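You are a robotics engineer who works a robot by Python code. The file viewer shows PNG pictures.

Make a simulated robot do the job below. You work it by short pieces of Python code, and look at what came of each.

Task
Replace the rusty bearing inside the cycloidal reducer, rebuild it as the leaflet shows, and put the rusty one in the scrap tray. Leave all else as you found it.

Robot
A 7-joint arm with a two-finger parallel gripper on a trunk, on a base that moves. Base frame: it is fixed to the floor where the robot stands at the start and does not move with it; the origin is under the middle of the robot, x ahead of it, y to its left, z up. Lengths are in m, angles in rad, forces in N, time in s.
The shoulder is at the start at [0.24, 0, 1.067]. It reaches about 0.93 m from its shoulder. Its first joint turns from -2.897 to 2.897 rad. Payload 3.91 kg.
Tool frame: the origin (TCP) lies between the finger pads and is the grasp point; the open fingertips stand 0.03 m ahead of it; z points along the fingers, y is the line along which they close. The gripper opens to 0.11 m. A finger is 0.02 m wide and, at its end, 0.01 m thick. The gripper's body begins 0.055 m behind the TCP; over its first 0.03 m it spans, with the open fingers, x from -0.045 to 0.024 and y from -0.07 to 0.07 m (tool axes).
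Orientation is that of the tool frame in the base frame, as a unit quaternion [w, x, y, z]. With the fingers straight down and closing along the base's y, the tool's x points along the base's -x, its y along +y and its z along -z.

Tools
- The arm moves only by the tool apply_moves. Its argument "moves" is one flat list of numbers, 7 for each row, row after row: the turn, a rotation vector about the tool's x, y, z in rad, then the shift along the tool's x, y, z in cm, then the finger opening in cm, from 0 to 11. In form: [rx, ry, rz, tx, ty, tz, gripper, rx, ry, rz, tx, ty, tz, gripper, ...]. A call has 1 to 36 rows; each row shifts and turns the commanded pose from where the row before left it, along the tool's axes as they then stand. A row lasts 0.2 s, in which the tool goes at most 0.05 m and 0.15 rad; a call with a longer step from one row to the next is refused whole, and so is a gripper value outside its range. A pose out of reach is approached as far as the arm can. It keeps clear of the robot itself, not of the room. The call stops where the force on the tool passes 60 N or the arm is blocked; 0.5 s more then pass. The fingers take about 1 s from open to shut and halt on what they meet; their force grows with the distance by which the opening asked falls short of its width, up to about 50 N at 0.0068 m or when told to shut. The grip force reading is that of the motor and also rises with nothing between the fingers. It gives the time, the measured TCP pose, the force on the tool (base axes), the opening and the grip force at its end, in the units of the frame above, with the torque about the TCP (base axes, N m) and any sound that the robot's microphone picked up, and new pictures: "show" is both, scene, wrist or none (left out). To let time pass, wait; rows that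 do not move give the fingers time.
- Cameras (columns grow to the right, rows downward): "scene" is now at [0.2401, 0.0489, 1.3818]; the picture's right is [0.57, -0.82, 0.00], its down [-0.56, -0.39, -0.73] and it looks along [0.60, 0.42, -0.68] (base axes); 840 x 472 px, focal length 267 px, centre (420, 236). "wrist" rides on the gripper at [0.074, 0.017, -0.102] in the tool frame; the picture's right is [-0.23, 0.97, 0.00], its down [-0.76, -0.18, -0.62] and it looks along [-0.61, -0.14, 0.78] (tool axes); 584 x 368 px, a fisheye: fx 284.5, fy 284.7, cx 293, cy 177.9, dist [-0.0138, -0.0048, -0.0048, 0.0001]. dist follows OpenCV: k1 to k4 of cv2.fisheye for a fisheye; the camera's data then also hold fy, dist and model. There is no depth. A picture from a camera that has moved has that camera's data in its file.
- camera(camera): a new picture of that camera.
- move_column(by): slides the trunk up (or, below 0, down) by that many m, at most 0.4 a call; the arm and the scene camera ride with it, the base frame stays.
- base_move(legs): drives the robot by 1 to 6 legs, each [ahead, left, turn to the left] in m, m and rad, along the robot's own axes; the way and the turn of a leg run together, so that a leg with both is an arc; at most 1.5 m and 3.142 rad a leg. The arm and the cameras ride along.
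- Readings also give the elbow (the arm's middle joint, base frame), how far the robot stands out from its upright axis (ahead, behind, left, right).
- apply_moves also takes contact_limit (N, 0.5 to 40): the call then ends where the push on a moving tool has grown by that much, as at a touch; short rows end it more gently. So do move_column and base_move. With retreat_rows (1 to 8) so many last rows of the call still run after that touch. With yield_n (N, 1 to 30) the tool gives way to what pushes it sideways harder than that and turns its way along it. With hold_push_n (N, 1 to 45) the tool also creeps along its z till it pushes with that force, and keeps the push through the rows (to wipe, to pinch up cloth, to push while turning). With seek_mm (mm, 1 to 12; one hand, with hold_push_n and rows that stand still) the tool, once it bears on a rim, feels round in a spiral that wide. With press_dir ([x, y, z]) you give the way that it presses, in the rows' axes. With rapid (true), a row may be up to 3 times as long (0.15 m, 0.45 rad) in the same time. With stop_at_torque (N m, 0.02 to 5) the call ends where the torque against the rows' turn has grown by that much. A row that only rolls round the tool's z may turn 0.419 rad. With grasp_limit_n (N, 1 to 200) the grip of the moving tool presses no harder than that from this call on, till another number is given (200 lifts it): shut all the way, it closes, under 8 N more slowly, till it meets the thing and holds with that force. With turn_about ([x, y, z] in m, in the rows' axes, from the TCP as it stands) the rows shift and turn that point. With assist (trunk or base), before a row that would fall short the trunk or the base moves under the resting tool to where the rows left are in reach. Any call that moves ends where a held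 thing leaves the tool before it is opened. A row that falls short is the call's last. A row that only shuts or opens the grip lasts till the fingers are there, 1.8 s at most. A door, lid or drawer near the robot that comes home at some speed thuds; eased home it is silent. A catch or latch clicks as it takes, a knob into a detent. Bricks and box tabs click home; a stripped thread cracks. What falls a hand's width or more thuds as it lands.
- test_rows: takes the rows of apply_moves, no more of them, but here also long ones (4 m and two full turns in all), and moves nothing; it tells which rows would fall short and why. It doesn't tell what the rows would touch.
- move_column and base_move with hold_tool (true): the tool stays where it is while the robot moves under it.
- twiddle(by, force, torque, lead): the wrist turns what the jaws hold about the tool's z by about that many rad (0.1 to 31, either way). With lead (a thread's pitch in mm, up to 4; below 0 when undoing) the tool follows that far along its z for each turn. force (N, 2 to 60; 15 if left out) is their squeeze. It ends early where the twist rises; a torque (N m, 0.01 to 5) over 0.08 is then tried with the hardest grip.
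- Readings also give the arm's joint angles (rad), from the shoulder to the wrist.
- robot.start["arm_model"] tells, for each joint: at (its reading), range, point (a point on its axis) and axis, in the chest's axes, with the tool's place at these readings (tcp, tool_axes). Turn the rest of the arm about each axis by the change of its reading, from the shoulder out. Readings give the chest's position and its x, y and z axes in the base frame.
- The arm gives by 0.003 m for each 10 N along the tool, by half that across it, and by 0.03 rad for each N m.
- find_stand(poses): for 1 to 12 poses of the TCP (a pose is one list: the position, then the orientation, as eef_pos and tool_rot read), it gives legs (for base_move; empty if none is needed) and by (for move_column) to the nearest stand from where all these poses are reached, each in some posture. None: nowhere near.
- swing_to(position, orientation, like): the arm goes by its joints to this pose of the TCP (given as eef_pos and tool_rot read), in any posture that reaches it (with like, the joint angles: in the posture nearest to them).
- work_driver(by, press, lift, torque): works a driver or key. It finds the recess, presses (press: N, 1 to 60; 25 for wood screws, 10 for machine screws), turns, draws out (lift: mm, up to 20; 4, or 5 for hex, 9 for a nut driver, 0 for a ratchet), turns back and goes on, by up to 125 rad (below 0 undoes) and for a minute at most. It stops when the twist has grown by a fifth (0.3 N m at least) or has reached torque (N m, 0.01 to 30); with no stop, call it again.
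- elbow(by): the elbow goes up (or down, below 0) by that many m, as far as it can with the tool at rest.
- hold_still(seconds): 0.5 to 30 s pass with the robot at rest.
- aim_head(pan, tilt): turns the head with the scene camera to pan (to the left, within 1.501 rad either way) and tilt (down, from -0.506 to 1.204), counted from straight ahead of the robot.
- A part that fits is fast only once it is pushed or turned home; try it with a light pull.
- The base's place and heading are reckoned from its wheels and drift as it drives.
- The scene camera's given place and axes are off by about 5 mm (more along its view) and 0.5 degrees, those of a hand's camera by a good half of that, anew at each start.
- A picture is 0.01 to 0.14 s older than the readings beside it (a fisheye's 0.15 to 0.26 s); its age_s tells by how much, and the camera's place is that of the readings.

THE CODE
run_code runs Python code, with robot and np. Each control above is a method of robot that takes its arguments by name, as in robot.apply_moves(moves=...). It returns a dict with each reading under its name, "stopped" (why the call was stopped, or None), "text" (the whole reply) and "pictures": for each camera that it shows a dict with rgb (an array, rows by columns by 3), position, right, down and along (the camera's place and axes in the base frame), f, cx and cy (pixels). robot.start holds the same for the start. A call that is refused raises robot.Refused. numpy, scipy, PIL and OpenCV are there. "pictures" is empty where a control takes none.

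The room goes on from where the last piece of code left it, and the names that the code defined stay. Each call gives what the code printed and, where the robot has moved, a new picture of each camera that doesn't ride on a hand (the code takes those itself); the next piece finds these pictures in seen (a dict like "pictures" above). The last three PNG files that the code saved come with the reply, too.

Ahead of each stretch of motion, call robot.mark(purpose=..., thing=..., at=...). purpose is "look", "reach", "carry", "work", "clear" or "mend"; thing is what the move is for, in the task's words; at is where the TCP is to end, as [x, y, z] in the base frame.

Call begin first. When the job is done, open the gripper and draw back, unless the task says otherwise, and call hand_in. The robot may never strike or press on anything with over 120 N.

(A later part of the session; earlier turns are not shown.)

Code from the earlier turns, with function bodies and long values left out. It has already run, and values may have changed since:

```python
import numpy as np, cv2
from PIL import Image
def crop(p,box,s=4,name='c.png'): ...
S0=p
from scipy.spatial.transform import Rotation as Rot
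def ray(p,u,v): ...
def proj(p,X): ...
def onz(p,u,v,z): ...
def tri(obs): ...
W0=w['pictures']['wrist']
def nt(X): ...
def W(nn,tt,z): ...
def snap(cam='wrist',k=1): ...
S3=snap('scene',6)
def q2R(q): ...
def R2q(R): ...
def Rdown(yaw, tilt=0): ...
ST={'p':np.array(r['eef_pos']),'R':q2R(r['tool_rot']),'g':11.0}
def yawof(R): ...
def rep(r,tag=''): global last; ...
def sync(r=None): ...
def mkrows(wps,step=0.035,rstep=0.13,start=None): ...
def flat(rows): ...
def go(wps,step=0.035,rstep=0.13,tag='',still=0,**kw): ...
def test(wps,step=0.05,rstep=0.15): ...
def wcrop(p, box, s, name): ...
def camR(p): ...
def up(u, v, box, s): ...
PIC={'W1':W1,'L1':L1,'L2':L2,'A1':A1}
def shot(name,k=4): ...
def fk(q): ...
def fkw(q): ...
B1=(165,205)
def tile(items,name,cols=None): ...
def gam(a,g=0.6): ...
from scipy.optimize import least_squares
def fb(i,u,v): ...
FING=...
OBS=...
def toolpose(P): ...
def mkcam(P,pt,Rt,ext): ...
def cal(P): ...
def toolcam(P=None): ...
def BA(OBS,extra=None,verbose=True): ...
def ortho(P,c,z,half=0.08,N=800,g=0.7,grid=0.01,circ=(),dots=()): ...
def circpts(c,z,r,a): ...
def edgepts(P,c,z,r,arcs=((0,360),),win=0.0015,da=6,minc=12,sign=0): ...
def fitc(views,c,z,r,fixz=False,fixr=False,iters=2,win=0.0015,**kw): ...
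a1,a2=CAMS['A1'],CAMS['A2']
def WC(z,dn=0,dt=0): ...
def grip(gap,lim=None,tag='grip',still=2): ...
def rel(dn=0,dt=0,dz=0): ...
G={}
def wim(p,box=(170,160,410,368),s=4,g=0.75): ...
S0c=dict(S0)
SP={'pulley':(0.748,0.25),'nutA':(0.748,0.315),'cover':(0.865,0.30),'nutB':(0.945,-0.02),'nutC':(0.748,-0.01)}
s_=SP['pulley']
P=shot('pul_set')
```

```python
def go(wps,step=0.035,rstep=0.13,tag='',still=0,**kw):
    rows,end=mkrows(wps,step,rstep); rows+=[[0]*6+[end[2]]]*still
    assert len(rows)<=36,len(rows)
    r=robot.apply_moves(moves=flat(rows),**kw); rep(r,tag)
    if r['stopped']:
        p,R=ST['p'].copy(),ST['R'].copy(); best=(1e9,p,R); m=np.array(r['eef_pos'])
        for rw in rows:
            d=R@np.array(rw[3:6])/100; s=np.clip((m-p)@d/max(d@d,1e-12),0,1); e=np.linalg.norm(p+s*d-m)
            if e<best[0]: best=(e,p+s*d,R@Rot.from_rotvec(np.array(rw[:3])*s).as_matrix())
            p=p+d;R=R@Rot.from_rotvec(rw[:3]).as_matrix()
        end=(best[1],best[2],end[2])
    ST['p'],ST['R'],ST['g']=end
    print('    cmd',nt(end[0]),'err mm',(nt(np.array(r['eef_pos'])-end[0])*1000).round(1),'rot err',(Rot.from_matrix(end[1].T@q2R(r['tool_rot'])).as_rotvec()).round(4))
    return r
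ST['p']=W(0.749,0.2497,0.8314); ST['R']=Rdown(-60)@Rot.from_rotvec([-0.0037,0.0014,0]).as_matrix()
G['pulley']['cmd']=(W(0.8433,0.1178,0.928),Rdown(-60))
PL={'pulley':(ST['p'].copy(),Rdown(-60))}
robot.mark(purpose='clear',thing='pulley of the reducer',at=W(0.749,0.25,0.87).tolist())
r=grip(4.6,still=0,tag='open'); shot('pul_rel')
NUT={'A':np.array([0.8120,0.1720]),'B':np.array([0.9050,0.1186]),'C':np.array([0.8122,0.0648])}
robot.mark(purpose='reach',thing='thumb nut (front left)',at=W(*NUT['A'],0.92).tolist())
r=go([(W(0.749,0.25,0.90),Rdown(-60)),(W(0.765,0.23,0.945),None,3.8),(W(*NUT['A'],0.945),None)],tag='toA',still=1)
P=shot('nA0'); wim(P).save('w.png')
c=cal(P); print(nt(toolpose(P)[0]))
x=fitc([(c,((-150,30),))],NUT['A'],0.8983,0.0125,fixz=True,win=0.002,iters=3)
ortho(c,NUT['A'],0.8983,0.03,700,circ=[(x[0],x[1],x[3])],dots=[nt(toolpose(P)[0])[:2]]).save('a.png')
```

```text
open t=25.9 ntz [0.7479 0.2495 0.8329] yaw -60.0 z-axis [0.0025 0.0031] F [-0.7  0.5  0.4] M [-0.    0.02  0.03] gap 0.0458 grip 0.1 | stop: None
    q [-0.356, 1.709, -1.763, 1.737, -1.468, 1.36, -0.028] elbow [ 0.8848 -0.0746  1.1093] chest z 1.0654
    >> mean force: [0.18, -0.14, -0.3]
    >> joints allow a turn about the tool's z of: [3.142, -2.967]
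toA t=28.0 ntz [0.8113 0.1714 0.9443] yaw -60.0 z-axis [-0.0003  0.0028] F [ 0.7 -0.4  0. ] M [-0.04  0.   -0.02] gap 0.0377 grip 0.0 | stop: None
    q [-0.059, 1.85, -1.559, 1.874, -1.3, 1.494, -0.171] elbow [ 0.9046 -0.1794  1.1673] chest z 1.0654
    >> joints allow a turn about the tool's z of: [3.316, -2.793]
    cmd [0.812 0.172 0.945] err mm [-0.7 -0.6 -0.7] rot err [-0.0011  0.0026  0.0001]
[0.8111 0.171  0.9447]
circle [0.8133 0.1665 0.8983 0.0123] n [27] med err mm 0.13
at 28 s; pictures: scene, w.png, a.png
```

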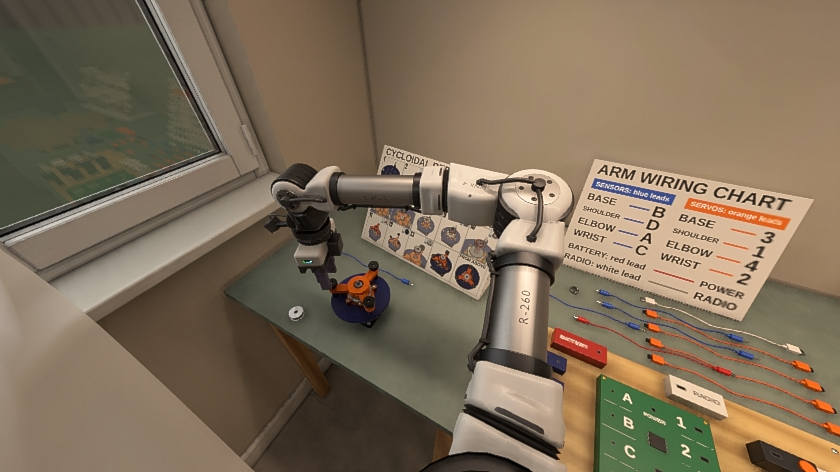

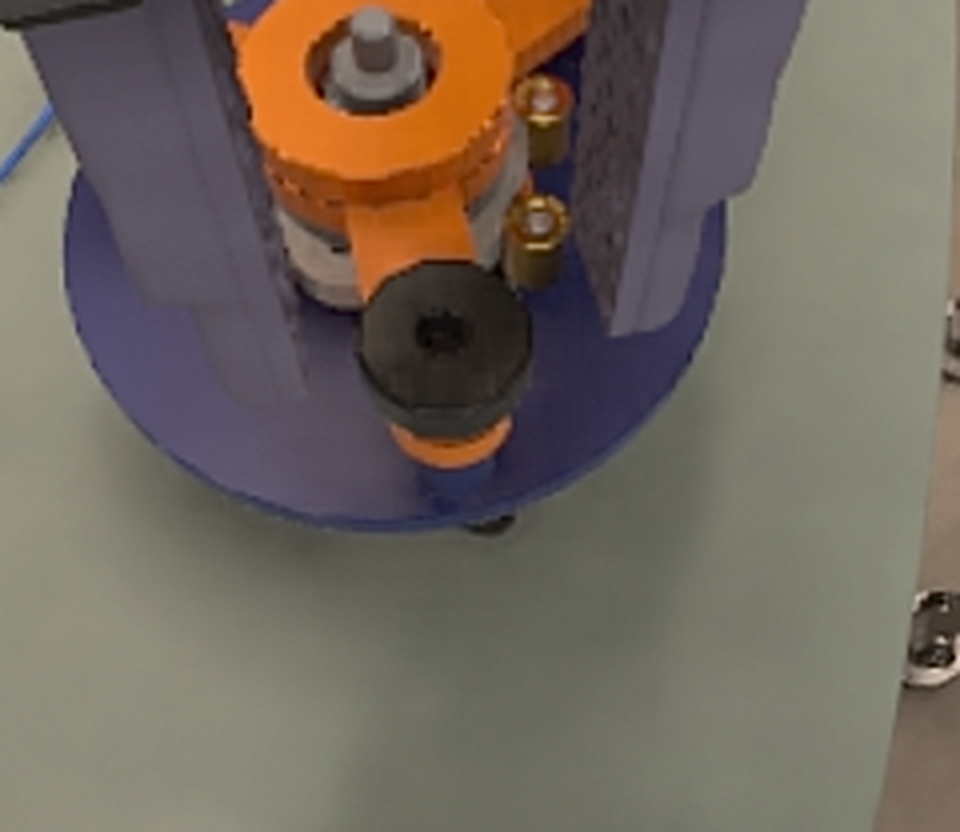

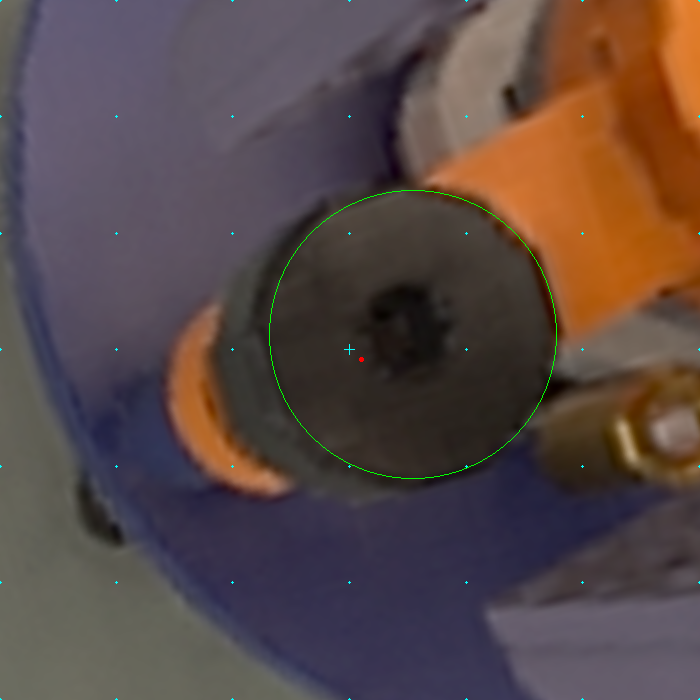

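```python
def big(P,box,s,name,g=0.6,step=10):
    im=Image.fromarray(gam(P['rgb'][::-1,::-1],g)).crop(box); im=im.resize((im.width*s,im.height*s),Image.BICUBIC); im.save(name)
big(PIC['nA0'],(180,140,370,310),8,'a.png')
big(PIC['pul_p2'],(170,190,400,368),7,'b.png')
big(PIC['A3'],(170,180,400,368),7,'c.png')
```

```text
at 28 s; pictures: a.png, b.png, c.png
```

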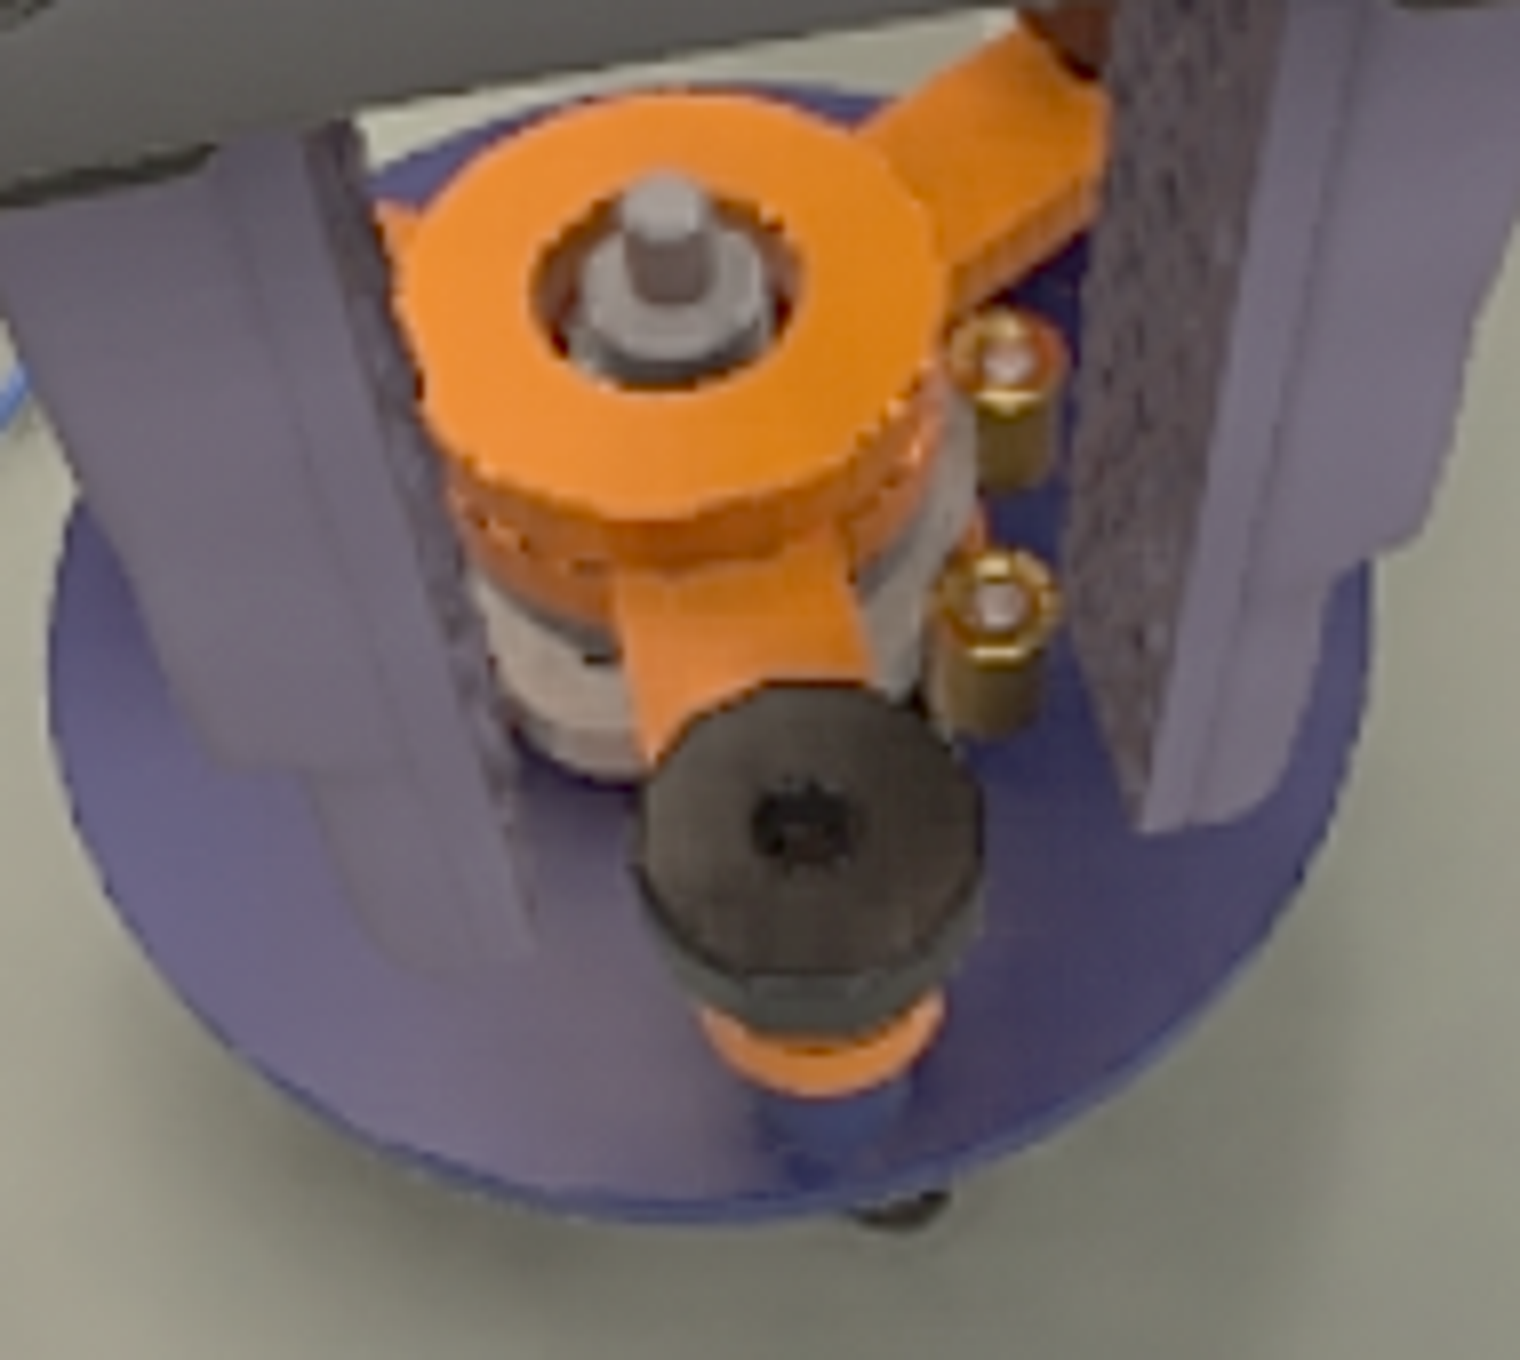

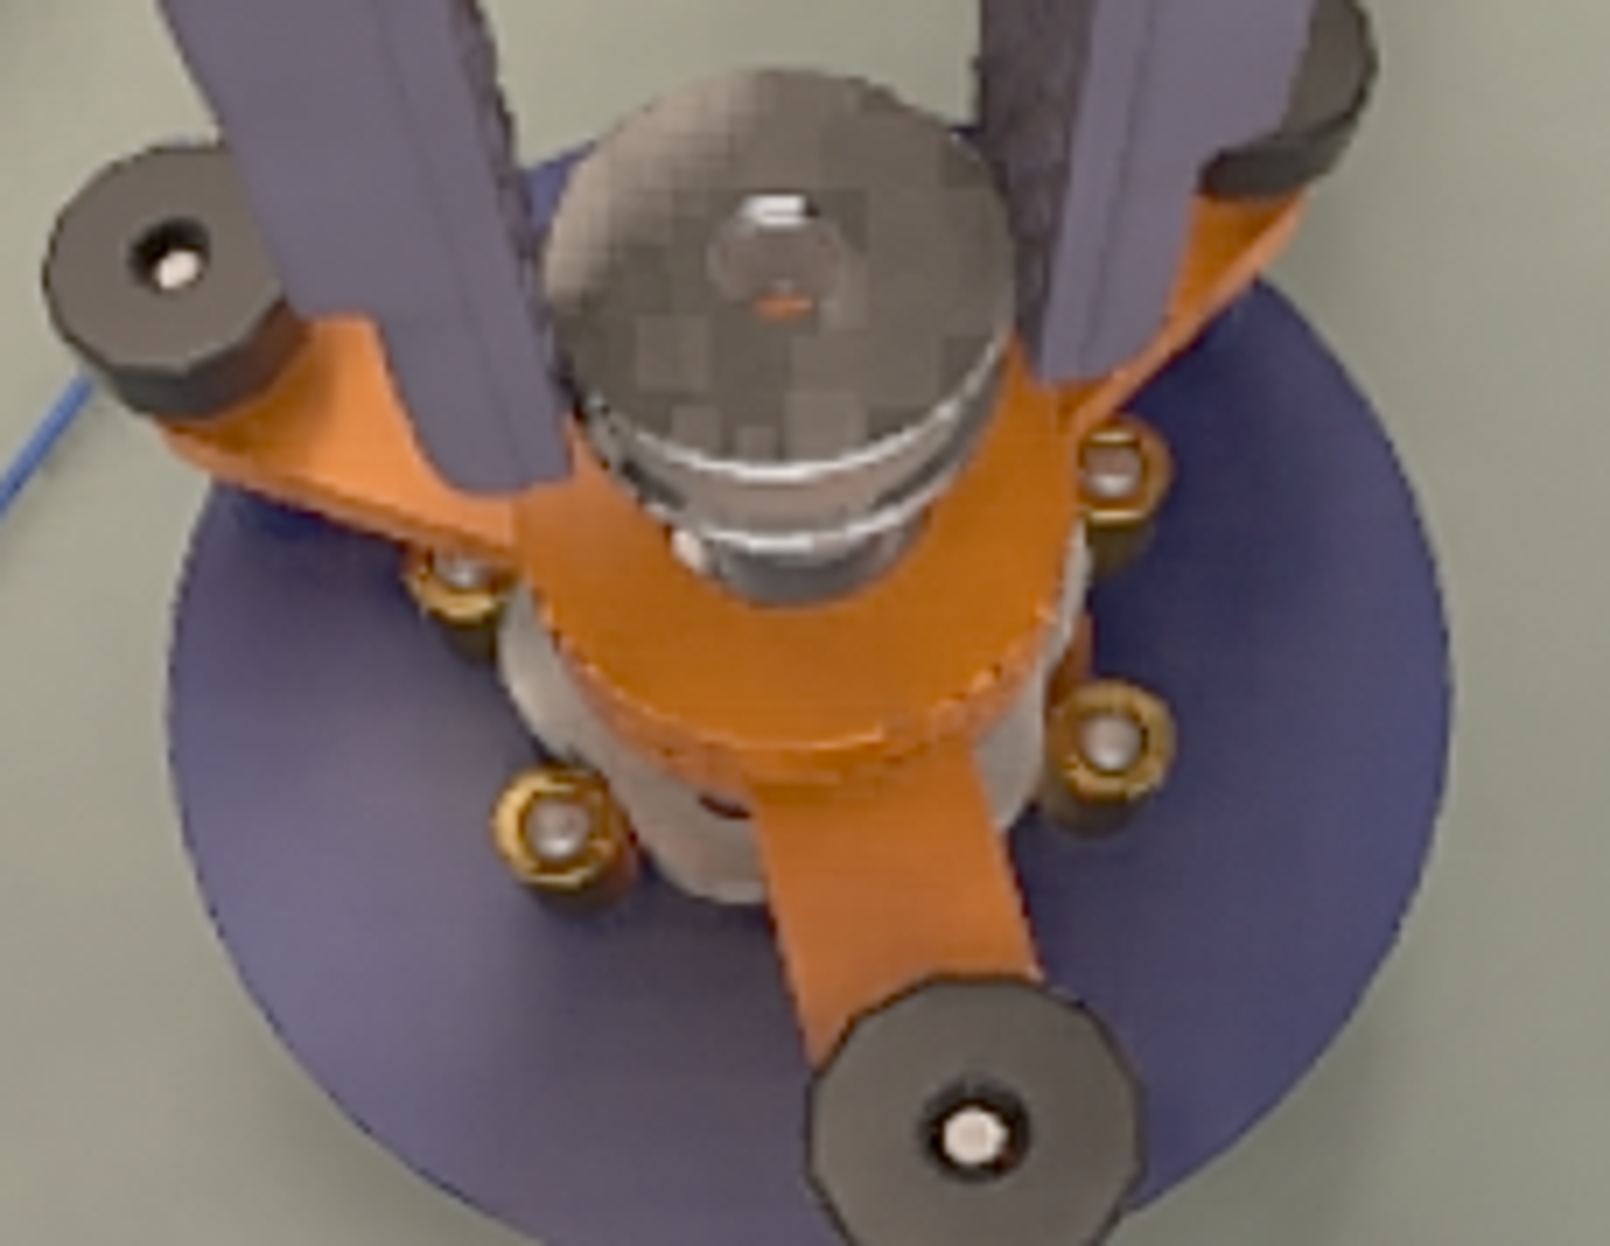

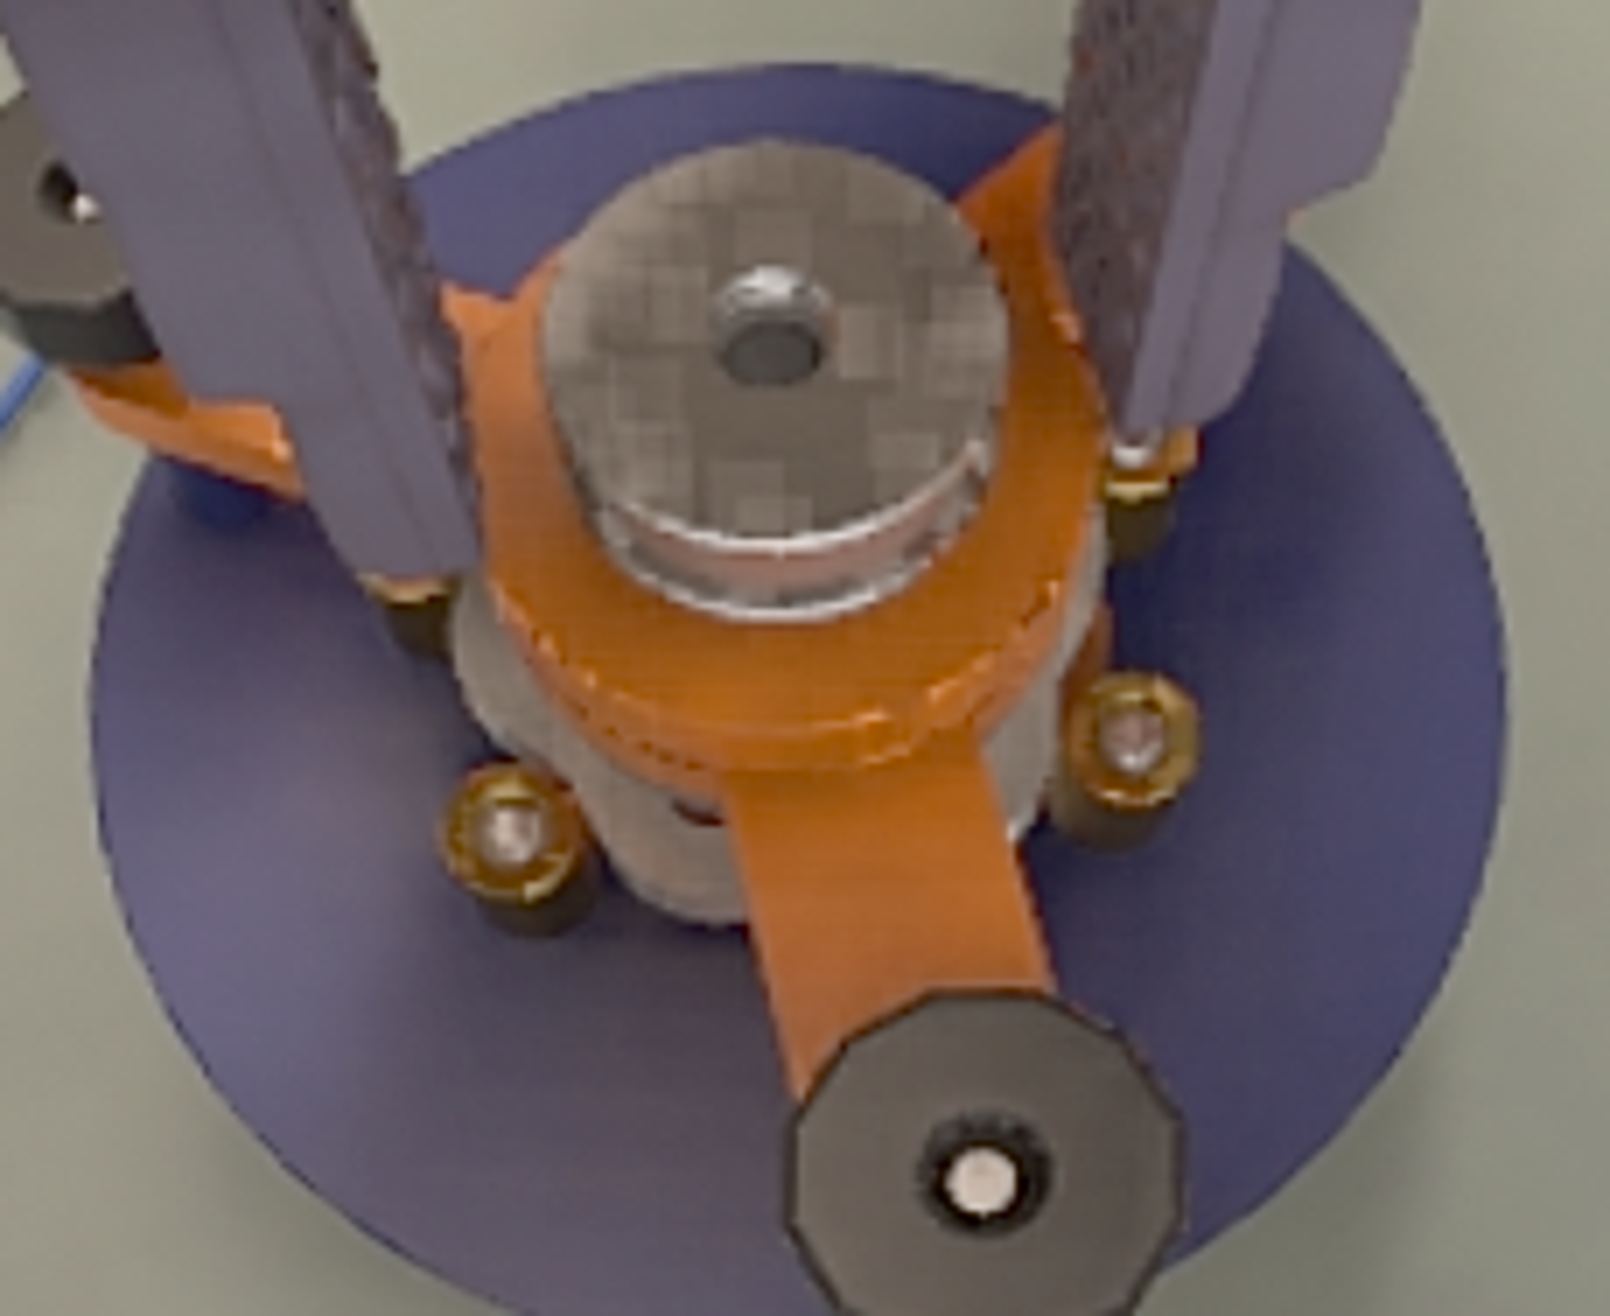

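```python
ba,bb,bc=(180,140),(170,190),(170,180)
OBS+=[('nA0','nutA',up(808,826,ba,8)),('nA0','r2',up(998,603,ba,8)),('nA0','r3',up(1007,360,ba,8)),
('pul_p2','nutA',up(976,1131,bb,7)),('pul_p2','studA',up(975,1136,bb,7)),('pul_p2','r1',up(559,829,bb,7)),('pul_p2','r2',up(1111,740,bb,7)),('pul_p2','r3',up(1110,467,bb,7)),
('pul_p2','studB',up(178,268,bb,7)),('pul_p2','nutB',up(169,256,bb,7)),('A1','studB',up(561,165,B1,7)),('A1','nutB',up(557,156,B1,7)),
('A3','nutA',up(986,1174,bc,7)),('A3','studA',up(981,1182,bc,7)),('A3','r1',up(512,831,bc,7)),('A3','r2',up(1134,737,bc,7)),('A3','knob',up(774,324,bc,7))]
EXT,CAMS,PTS=BA(OBS)
```

```text
ext [-0.001  -0.0043 -0.0004  0.0025 -0.0016 -0.0015] sd [0.0008 0.0005 0.001  0.0032 0.0042 0.0017] finger [0.0097 0.0009 0.0293] cost 50.676166481572714
knob [0.8425 0.1179 0.9106] [0.5 0.4 1.3] [('A1', (0.0, -0.1)), ('A2', (0.7, 0.2)), ('A3', (-0.4, -0.1))]
nutA [0.8127 0.1697 0.9033] [0.4 0.4 1.3] [('A1', (0.0, 0.1)), ('A2', (-1.0, 0.1)), ('nA0', (0.2, -0.1)), ('pul_p2', (0.0, -0.0)), ('A3', (0.2, -0.0))]
nutB [0.9029 0.119  0.9037] [0.9 0.4 1.6] [('pul_p2', (-0.1, -0.0)), ('A1', (0.0, 0.1))]
plug [0.9576 0.0453 0.814 ] [ 6.9  0.7 11.5] [('A1', (-0.2, -0.0)), ('L2', (0.1, -0.0))]
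r1 [0.8569 0.1491 0.8705] [0.5 0.4 1.8] [('A1', (0.0, -0.1)), ('A2', (-0.0, -1.5)), ('pul_p2', (-0.0, 0.7)), ('A3', (0.1, 0.2))]
r2 [0.8094 0.1255 0.8695] [0.4 0.5 1.5] [('A1', (-0.0, -0.4)), ('A2', (0.7, 0.9)), ('nA0', (0.1, 0.0)), ('pul_p2', (-0.2, -0.2)), ('A3', (-0.2, -0.2))]
r3 [0.8159 0.0968 0.8694] [0.5 0.6 1.6] [('A1', (-0.0, 0.4)), ('A2', (1.0, 0.2)), ('nA0', (-0.3, -0.0)), ('pul_p2', (-0.8, -0.3))]
screw [ 0.9893 -0.2091  0.8114] [1.  1.1 1.3] [('A1', (0.6, 0.1)), ('L2', (-0.0, 0.6)), ('L1', (-0.1, -0.2)), ('W1', (-0.1, -0.3))]
spare [ 1.156  -0.3439  0.805 ] [1.5 1.3 1.9] [('L1', (-0.2, -0.5)), ('L2', (-0.0, 0.1)), ('W1', (0.1, 0.3))]
studA [0.8127 0.1699 0.9003] [0.4 0.4 1.5] [('A1', (-0.0, 0.2)), ('A2', (-0.9, 0.0)), ('pul_p2', (0.4, -0.1)), ('A3', (0.1, 0.0))]
studB [0.9028 0.1188 0.9014] [0.9 0.4 1.6] [('pul_p2', (0.0, 0.0)), ('A1', (-0.0, -0.1))]
A1 [ 0.4  0.3 -0.1  0.6 -0.2  0.8]
A2 [ 1.1 -1.4  0.4 -0.3 -0.8  4.8]
A3 [-0.5  0.3 -0.2  0.1  0.  -0.8]
L1 [-0.5 -0.1 -0.4  0.7  2.2 -1.3]
L2 [ 0.3  0.1  0.5 -1.  -1.2  0.6]
W1 [-0.1 -0.1  0.  -0.3 -0.3  0.4]
nA0 [ 0.1  0.3 -0.1  0.1  0.  -0.3]
pul_p2 [-0.8  0.1 -0.1 -0.1  0.6 -1.5]
at 28 s; pictures: none, as the robot has not moved
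```

```python
import inspect
LOOSE={'A2':10}
def BA(OBS,extra=None,verbose=True,show=None):
    pn=sorted({o[0] for o in OBS}); xn=sorted({o[1] for o in OBS}); TP={k:toolpose(PIC[k]) for k in pn}
    X0=[tri([(cal(PIC[o[0]]),*o[2]) for o in OBS if o[1]==k])[0] for k in xn]
    SG=np.array([[.0005]*3+[.0015]*3]*len(pn))*np.array([LOOSE.get(k,1) for k in pn])[:,None]
    def unp(x):
        ext=x[:6];cams={}
        for i,k in enumerate(pn):
            d=x[9+6*i:15+6*i];cams[k]=mkcam(PIC[k],TP[k][0]+d[:3],Rot.from_rotvec(d[3:]).as_matrix()@TP[k][1],ext)
        return ext,cams,dict(zip(xn,x[9+6*len(pn):].reshape(-1,3)))
    def res(x):
        ext,cams,X=unp(x);rs=[ext[:3]/.003,ext[3:]/.005,[(x[6]-.0095)/.002,x[7]/.001,(x[8]-.03)/.001]]
        rs.append((x[9:9+6*len(pn)].reshape(-1,6)/SG).ravel())
        tc=mkcam(W0,np.zeros(3),np.eye(3),ext)
        for gp,sy,sx,uv in FING: rs.append((proj(tc,[sx*x[6],sy*(gp/2+x[7]),x[8]])[0]-uv)/.6)
        for k,f,uv in OBS: rs.append((proj(cams[k],X[f])[0]-uv)/(.35))
        if extra: rs.append(extra(X))
        return np.concatenate(rs)
    s=least_squares(res,np.r_[EXT,.0095,0,.03,np.zeros(6*len(pn)),np.ravel(X0)],x_scale=1e-3,loss='soft_l1',f_scale=2)
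    ext,cams,X=unp(s.x); sd=np.sqrt(np.diag(np.linalg.inv(s.jac.T@s.jac)))
    if verbose:
        print('ext',ext,'sd',sd[:6],'finger',s.x[6:9],'cost',s.cost)
        for i,k in enumerate(xn): print(k,nt(X[k]),(sd[9+6*len(pn)+3*i:][:3]*1e3).round(1),'max res %.1f'%max(np.abs(proj(cams[o[0]],X[k])[0]-o[2]).max() for o in OBS if o[1]==k))
        for i,k in enumerate(pn): print(k,(s.x[9+6*i:15+6*i]*1e3).round(1))
    return ext,cams,X
EXT,CAMS,PTS=BA(OBS)
print([PIC[k]['age_s'] for k in PIC])
P=shot('nA0b'); print(np.abs(P['rgb'].astype(float)-PIC['nA0']['rgb']).mean(), cv2.phaseCorrelate(P['rgb'][30:200,230:330,0].astype(float),PIC['nA0']['rgb'][30:200,230:330,0].astype(float)))
c=cal(PIC['nA0']); print(nt(onz(c,*up(808,826,ba,8),PTS['nutA'][2])),nt(toolpose(PIC['nA0'])[0]))
```

```text
ext [-0.0011 -0.0043 -0.0007  0.0025  0.0009 -0.0016] sd [0.0008 0.0005 0.001  0.0031 0.0042 0.0017] finger [0.0097 0.001  0.0296] cost 27.222319389451712
knob [0.8429 0.1177 0.9103] [0.5 0.4 1.3] max res 0.3
nutA [0.8126 0.1695 0.9034] [0.4 0.4 1.3] max res 0.1
nutB [0.903  0.1188 0.9035] [0.8 0.4 1.5] max res 0.1
plug [0.9559 0.0457 0.8164] [ 6.4  0.7 10.7] max res 0.1
r1 [0.8571 0.1491 0.8698] [0.5 0.4 1.7] max res 0.5
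r2 [0.8094 0.1253 0.8693] [0.4 0.5 1.5] max res 0.4
r3 [0.8162 0.0965 0.869 ] [0.5 0.5 1.5] max res 0.7
screw [ 0.9888 -0.2091  0.8115] [1.  1.1 1.2] max res 0.5
spare [ 1.1554 -0.3438  0.8046] [1.5 1.2 1.9] max res 0.4
studA [0.8126 0.1697 0.9006] [0.4 0.4 1.4] max res 0.2
studB [0.9029 0.1187 0.9013] [0.8 0.4 1.5] max res 0.0
A1 [ 0.8  0.2 -0.   0.7 -0.2  1.1]
A2 [ 1.8 -1.4  0.7  3.6  2.  30.1]
A3 [-0.3  0.1 -0.3  0.1  0.1  0.3]
L1 [-0.4 -0.1 -0.4  0.7  2.2 -1.3]
L2 [ 0.4  0.1  0.6 -1.2 -1.4  0.6]
W1 [-0.1 -0.1  0.1 -0.3 -0.4  0.5]
nA0 [ 0.2  0.1  0.  -0.  -0.2  0.1]
pul_p2 [-0.6 -0.2 -0.  -0.1  0.3 -0.9]
[0.191, 0.176, 0.174, 0.188, 0.166, 0.189, 0.186, 0.184, 0.181, 0.185, 0.167, 0.189]
0.4438452327774469 ((0.0034374713575644478, 4.008173732472642e-06), 1.0000218183334009)
[0.8123 0.1696 0.9034] [0.8111 0.171  0.9447]
at 28 s; pictures: none, as the robot has not moved
```

```python
C=np.array([0.8428,0.1178]); ZN=0.9035
NUT={'A':np.array([0.8126,0.1695]),'B':np.array([0.9028,0.1187]),'C':np.array([0.8133,0.0655])}
r=go([(W(0.8132,0.1706,0.925),None,3.6,0.011)],tag='downA',contact_limit=6,still=2)
def intool(P,c,z,rr,arcs=None,win=0.002,show=None,fixr=False,**kw):
    # fit a level circle, give its centre relative to the TCP (n,t) in mm
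    cc=cal(P); pt,Rt=toolpose(P); yw=yawof(Rt)
    arcs=[(yw+a,yw+b) for a,b in (arcs or ((-95,95),))]
    x=fitc([(cc,arcs)],c,z,rr,fixz=True,fixr=fixr,win=win,iters=3,**kw)
    d=x[:2]-nt(pt+Rt[:,2]*(pt[2]-z))[:2]; print('   centre - tool axis (n,t) mm',(d*1e3).round(2),' tool',nt(pt))
    if show: ortho(cc,x[:2],z,max(0.025,rr*1.6),600,circ=[(x[0],x[1],x[3])],dots=[nt(pt)[:2]]).save(show)
    return x,d
P=shot('nA1'); x,d=intool(P,NUT['A'],ZN,0.012,show='a.png'); wim(P).save('w.png')
```

```text
downA t=29.4 ntz [0.8129 0.1703 0.9259] yaw -60.0 z-axis [-0.0003  0.0028] F [-0.3  1.  -0.1] M [ 0.01 -0.03  0.  ] gap 0.036 grip 0.0 | stop: None
    q [-0.061, 1.829, -1.59, 1.883, -1.33, 1.47, -0.168] elbow [ 0.9084 -0.1774  1.1601] chest z 1.0654
    >> mean force: [0.26, 0.26, 0.39]
    >> joints allow a turn about the tool's z of: [3.316, -2.793]
    cmd [0.8132 0.1706 0.925 ] err mm [-0.3 -0.3  0.9] rot err [-0.0011  0.0026  0.0001]
circle [0.8131 0.1695 0.9035 0.013 ] n [24] med err mm 0.11
   centre - tool axis (n,t) mm [-0.27 -0.59]  tool [0.8134 0.17   0.9258]
at 29 s; pictures: scene, a.png, w.png
```

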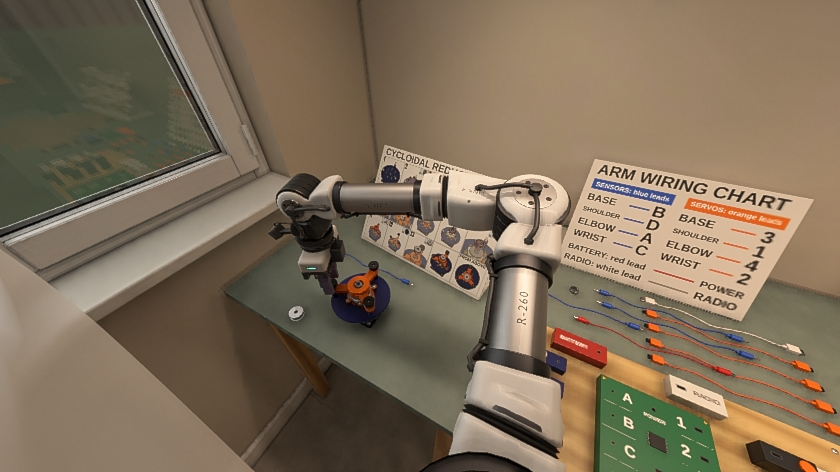

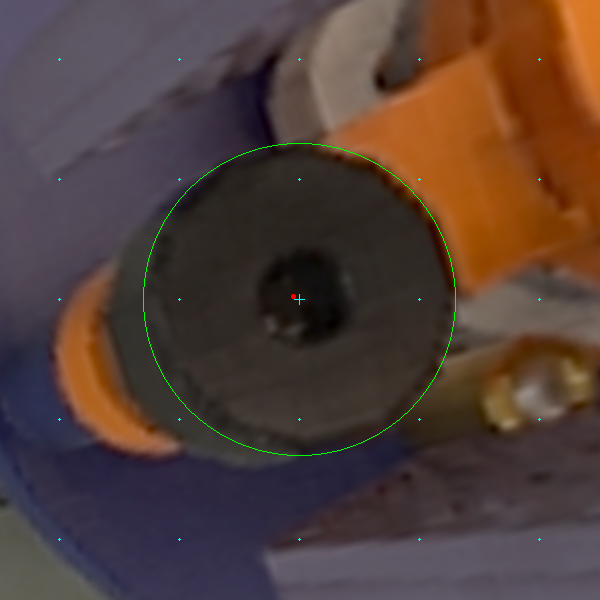

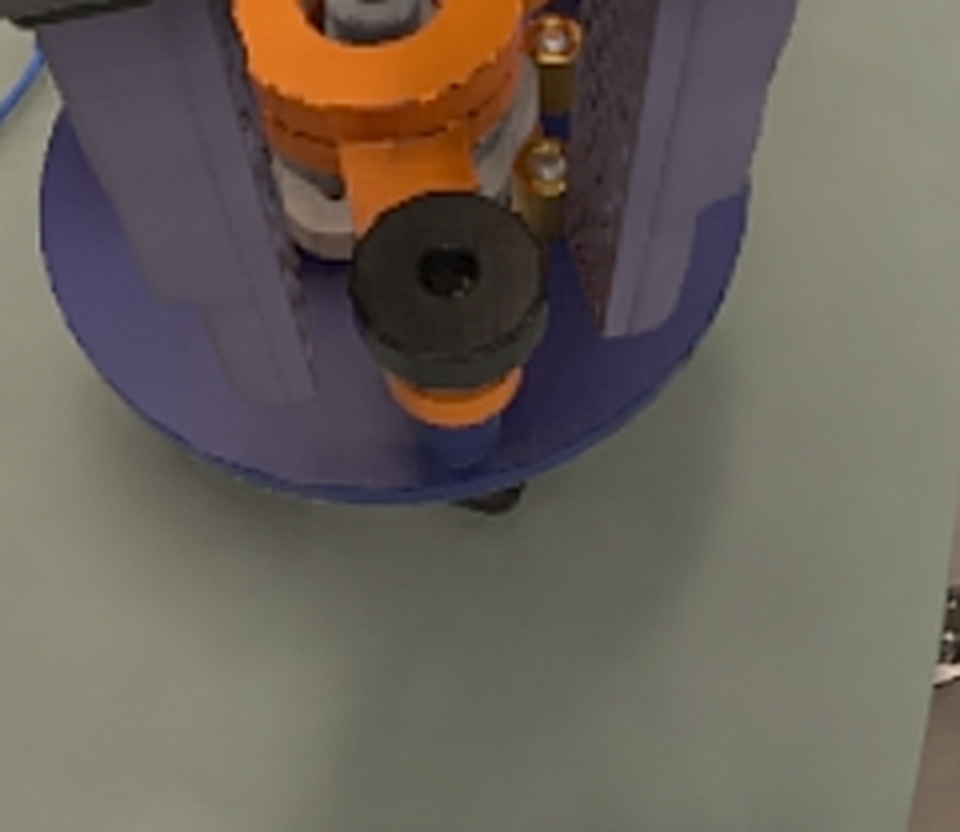

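```python
G['nutA']=dict(cmd=(ST['p'].copy(),ST['R'].copy()))
robot.mark(purpose='work',thing='thumb nut (front left)',at=W(*NUT['A'],0.935).tolist())
r=rep(robot.twiddle(by=-6.283,force=20,torque=0.5,lead=-1.0),'tw')
P=shot('nA2'); tile([wim(PIC['nA1']),wim(P)],'w.png')
```

```text
tw t=63.0 ntz [0.8129 0.1705 0.9267] yaw -59.9 z-axis [-0.0069 -0.0022] F [-0.3  0.4  0.3] M [0.03 0.04 0.  ] gap 0.0391 grip 0.1 | stop: None
    q [-0.063, 1.852, -1.604, 1.88, -1.307, 1.457, -0.176] elbow [ 0.9058 -0.176   1.1648] chest z 1.0654
    >> mean force: [-0.03, 0.47, -0.07]
    >> fingers rolled: -6.283
    >> strokes: 4
at 63 s; pictures: scene, w.png
```

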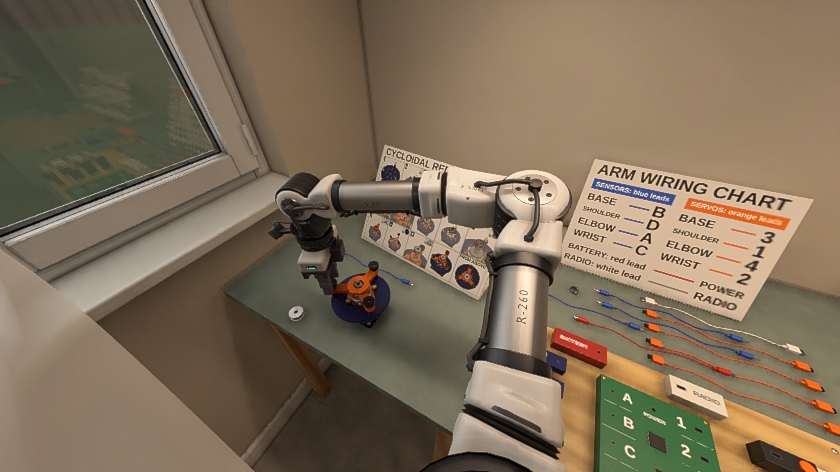

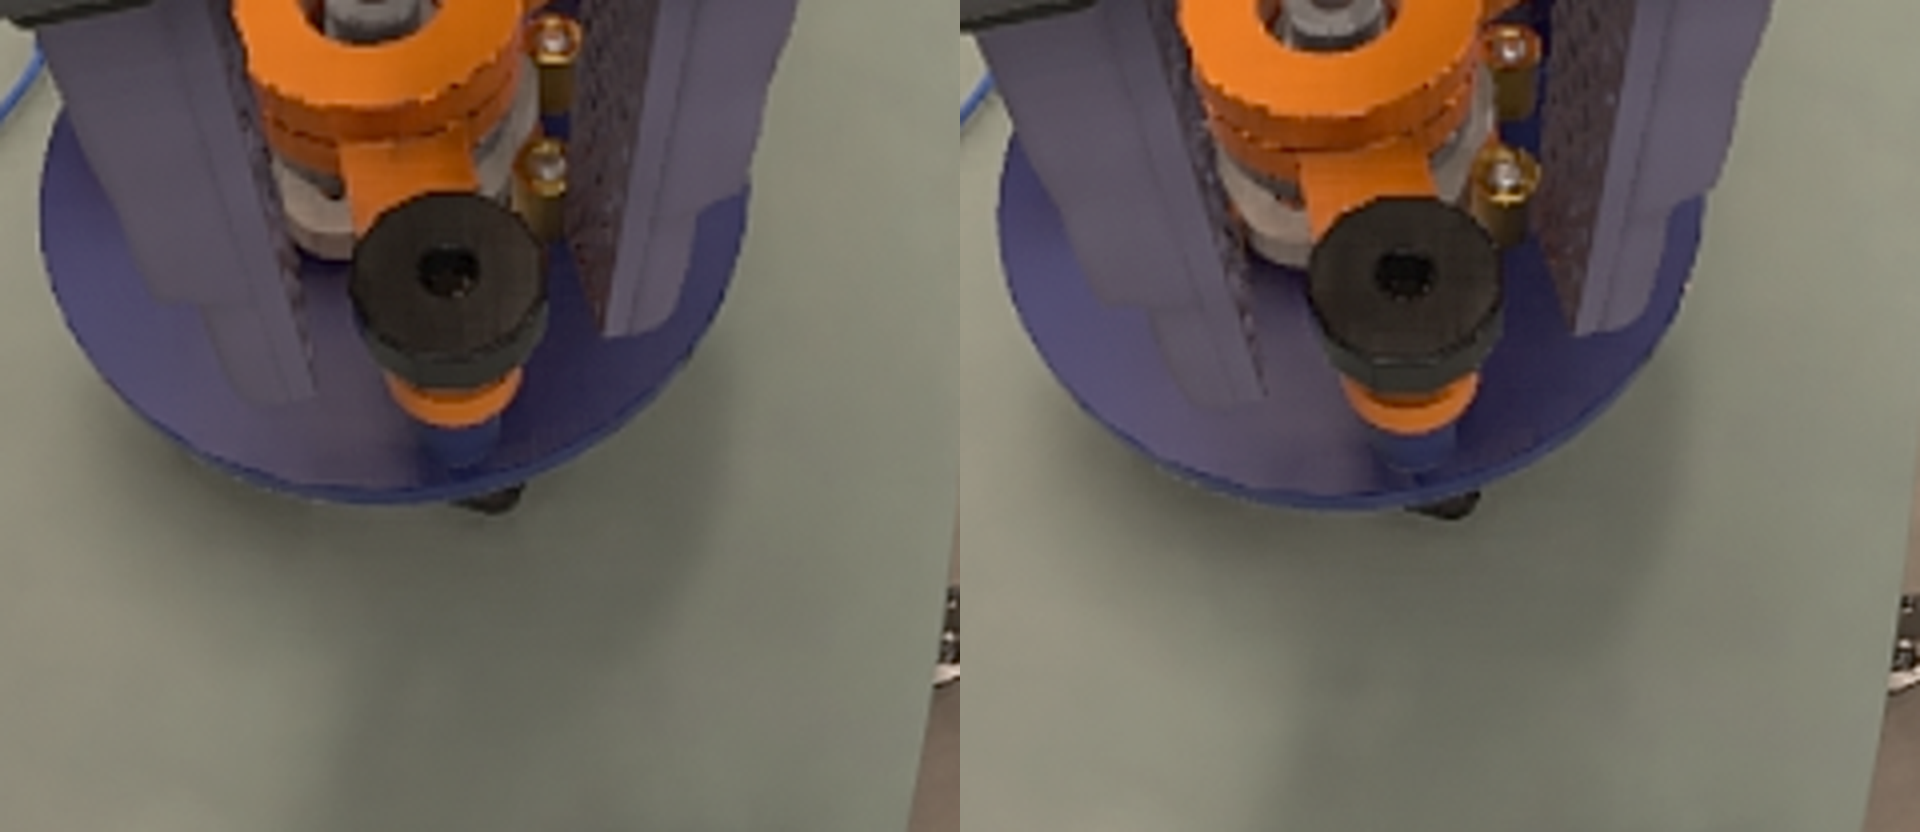

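```python
r=rep(robot.twiddle(by=-31,force=20,torque=0.5,lead=-1.0),'tw')
P=shot('nA3'); tile([wim(PIC['nA1']),wim(P)],'w.png')
```

```text
tw t=122.6 ntz [0.8107 0.1705 0.9335] yaw 80.6 z-axis [0.0079 0.0025] F [-0.4 -0.5 -0.2] M [ 0.01 -0.03  0.  ] gap 0.0251 grip 18.3 | stop: it has come off its thread and is still held
    q [-0.066, 1.714, -1.485, 1.885, -1.417, 1.609, -2.588] elbow [ 0.9128 -0.177   1.1189] chest z 1.0654
    >> fingers rolled: -15.01
    >> strokes: 6
    >> stopped: it has come off its thread and is still held
at 123 s; pictures: scene, w.png
```

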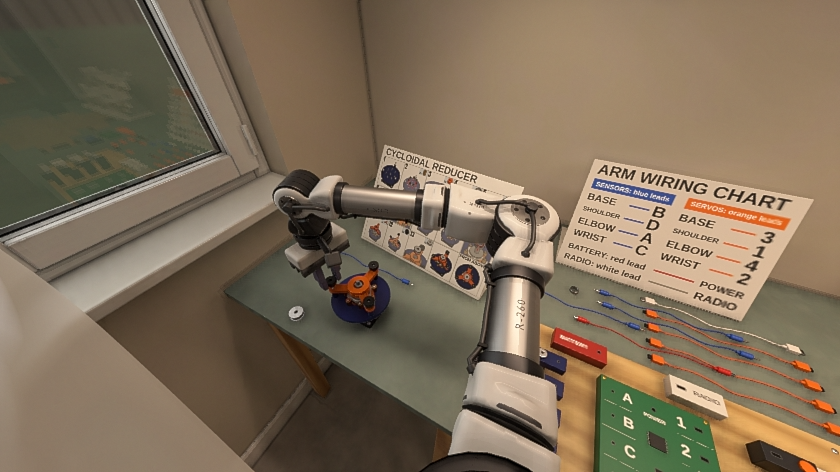

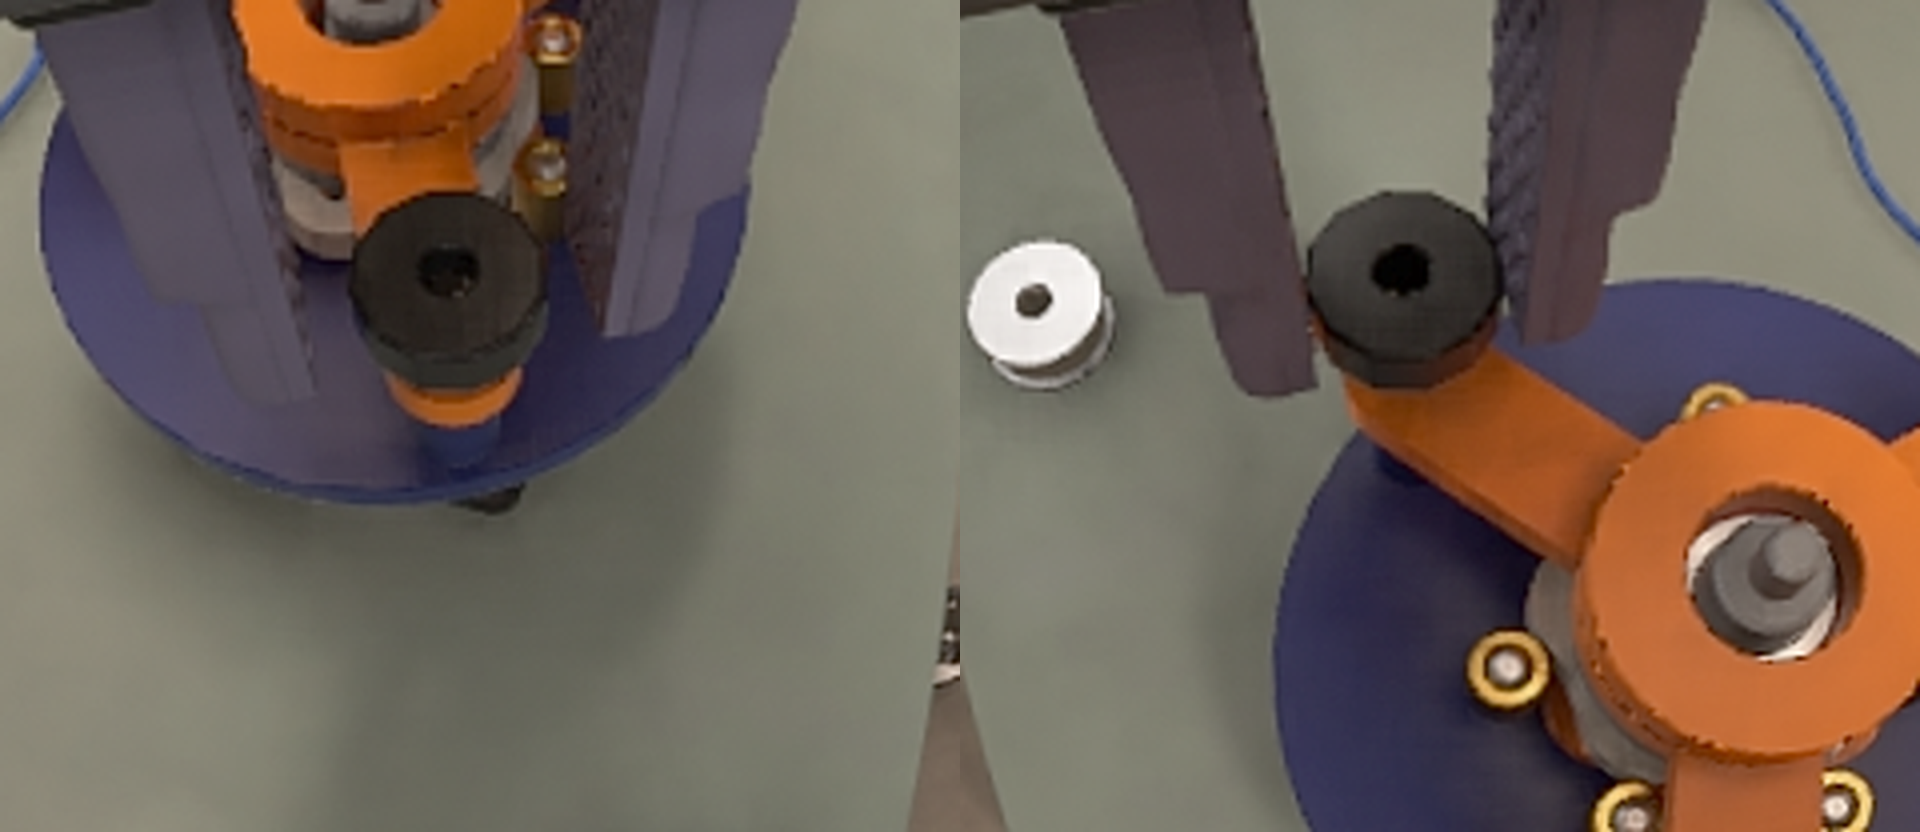

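```python
G['nutA']['off']=(np.array(r['eef_pos']),yawof(q2R(r['tool_rot'])))
yw=yawof(q2R(r['tool_rot'])); ST['p']=W(0.8128,0.1706,0.9332); ST['R']=Rdown(yw); ST['g']=0
s_=SP['nutA']
robot.mark(purpose='carry',thing='thumb nut (front left)',at=W(*s_,0.84).tolist())
r=go([(rel(dz=0.02),None,0,0.01),(W(0.79,0.22,0.955),None),(W(0.755,0.30,0.92),None),(W(*s_,0.885),None),(W(*s_,0.851),None,None,0.02)],tag='carry',grasp_limit_n=20)
r=go([(W(*s_,0.826),None,None,0.002)],tag='touch',contact_limit=3)
P=shot('nA_set'); wim(P).save('w.png')
```

```text
carry t=125.3 ntz [0.7468 0.3148 0.8513] yaw 80.6 z-axis [0.0079 0.0025] F [ 0.5 -0.2  1. ] M [-0.01 -0.03 -0.02] gap 0.0251 grip 17.9 | stop: None
    q [-0.51, 1.616, -1.642, 1.48, -1.527, 1.504, -2.564] elbow [ 0.8575 -0.0263  1.0803] chest z 1.0654
    >> joints allow a turn about the tool's z of: [5.585, -0.349]
    cmd [0.748 0.315 0.851] err mm [-1.2 -0.2  0.3] rot err [ 0.0074 -0.0037 -0.    ]
touch t=127.4 ntz [0.7481 0.3143 0.8398] yaw 80.6 z-axis [0.0079 0.0025] F [-0.3 -0.4  0.1] M [ 0.04 -0.03 -0.01] gap 0.0251 grip 18.0 | stop: stopped in row 8: the force on the tool changed by as much as was asked; the commanded pose now lies on the row's line, as far along as the tool got
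    q [-0.51, 1.6, -1.658, 1.478, -1.541, 1.489, -2.562] elbow [ 0.8589 -0.03    1.0719] chest z 1.0654
    >> joints allow a turn about the tool's z of: [5.585, -0.349]
    >> stopped in row 8: the force on the tool changed by as much as was asked; the commanded pose now lies on the row's line, as far along as the tool got
    cmd [0.748  0.315  0.8398] err mm [ 0.1 -0.7  0. ] rot err [ 0.0074 -0.0037 -0.    ]
at 127 s; pictures: scene, w.png
```

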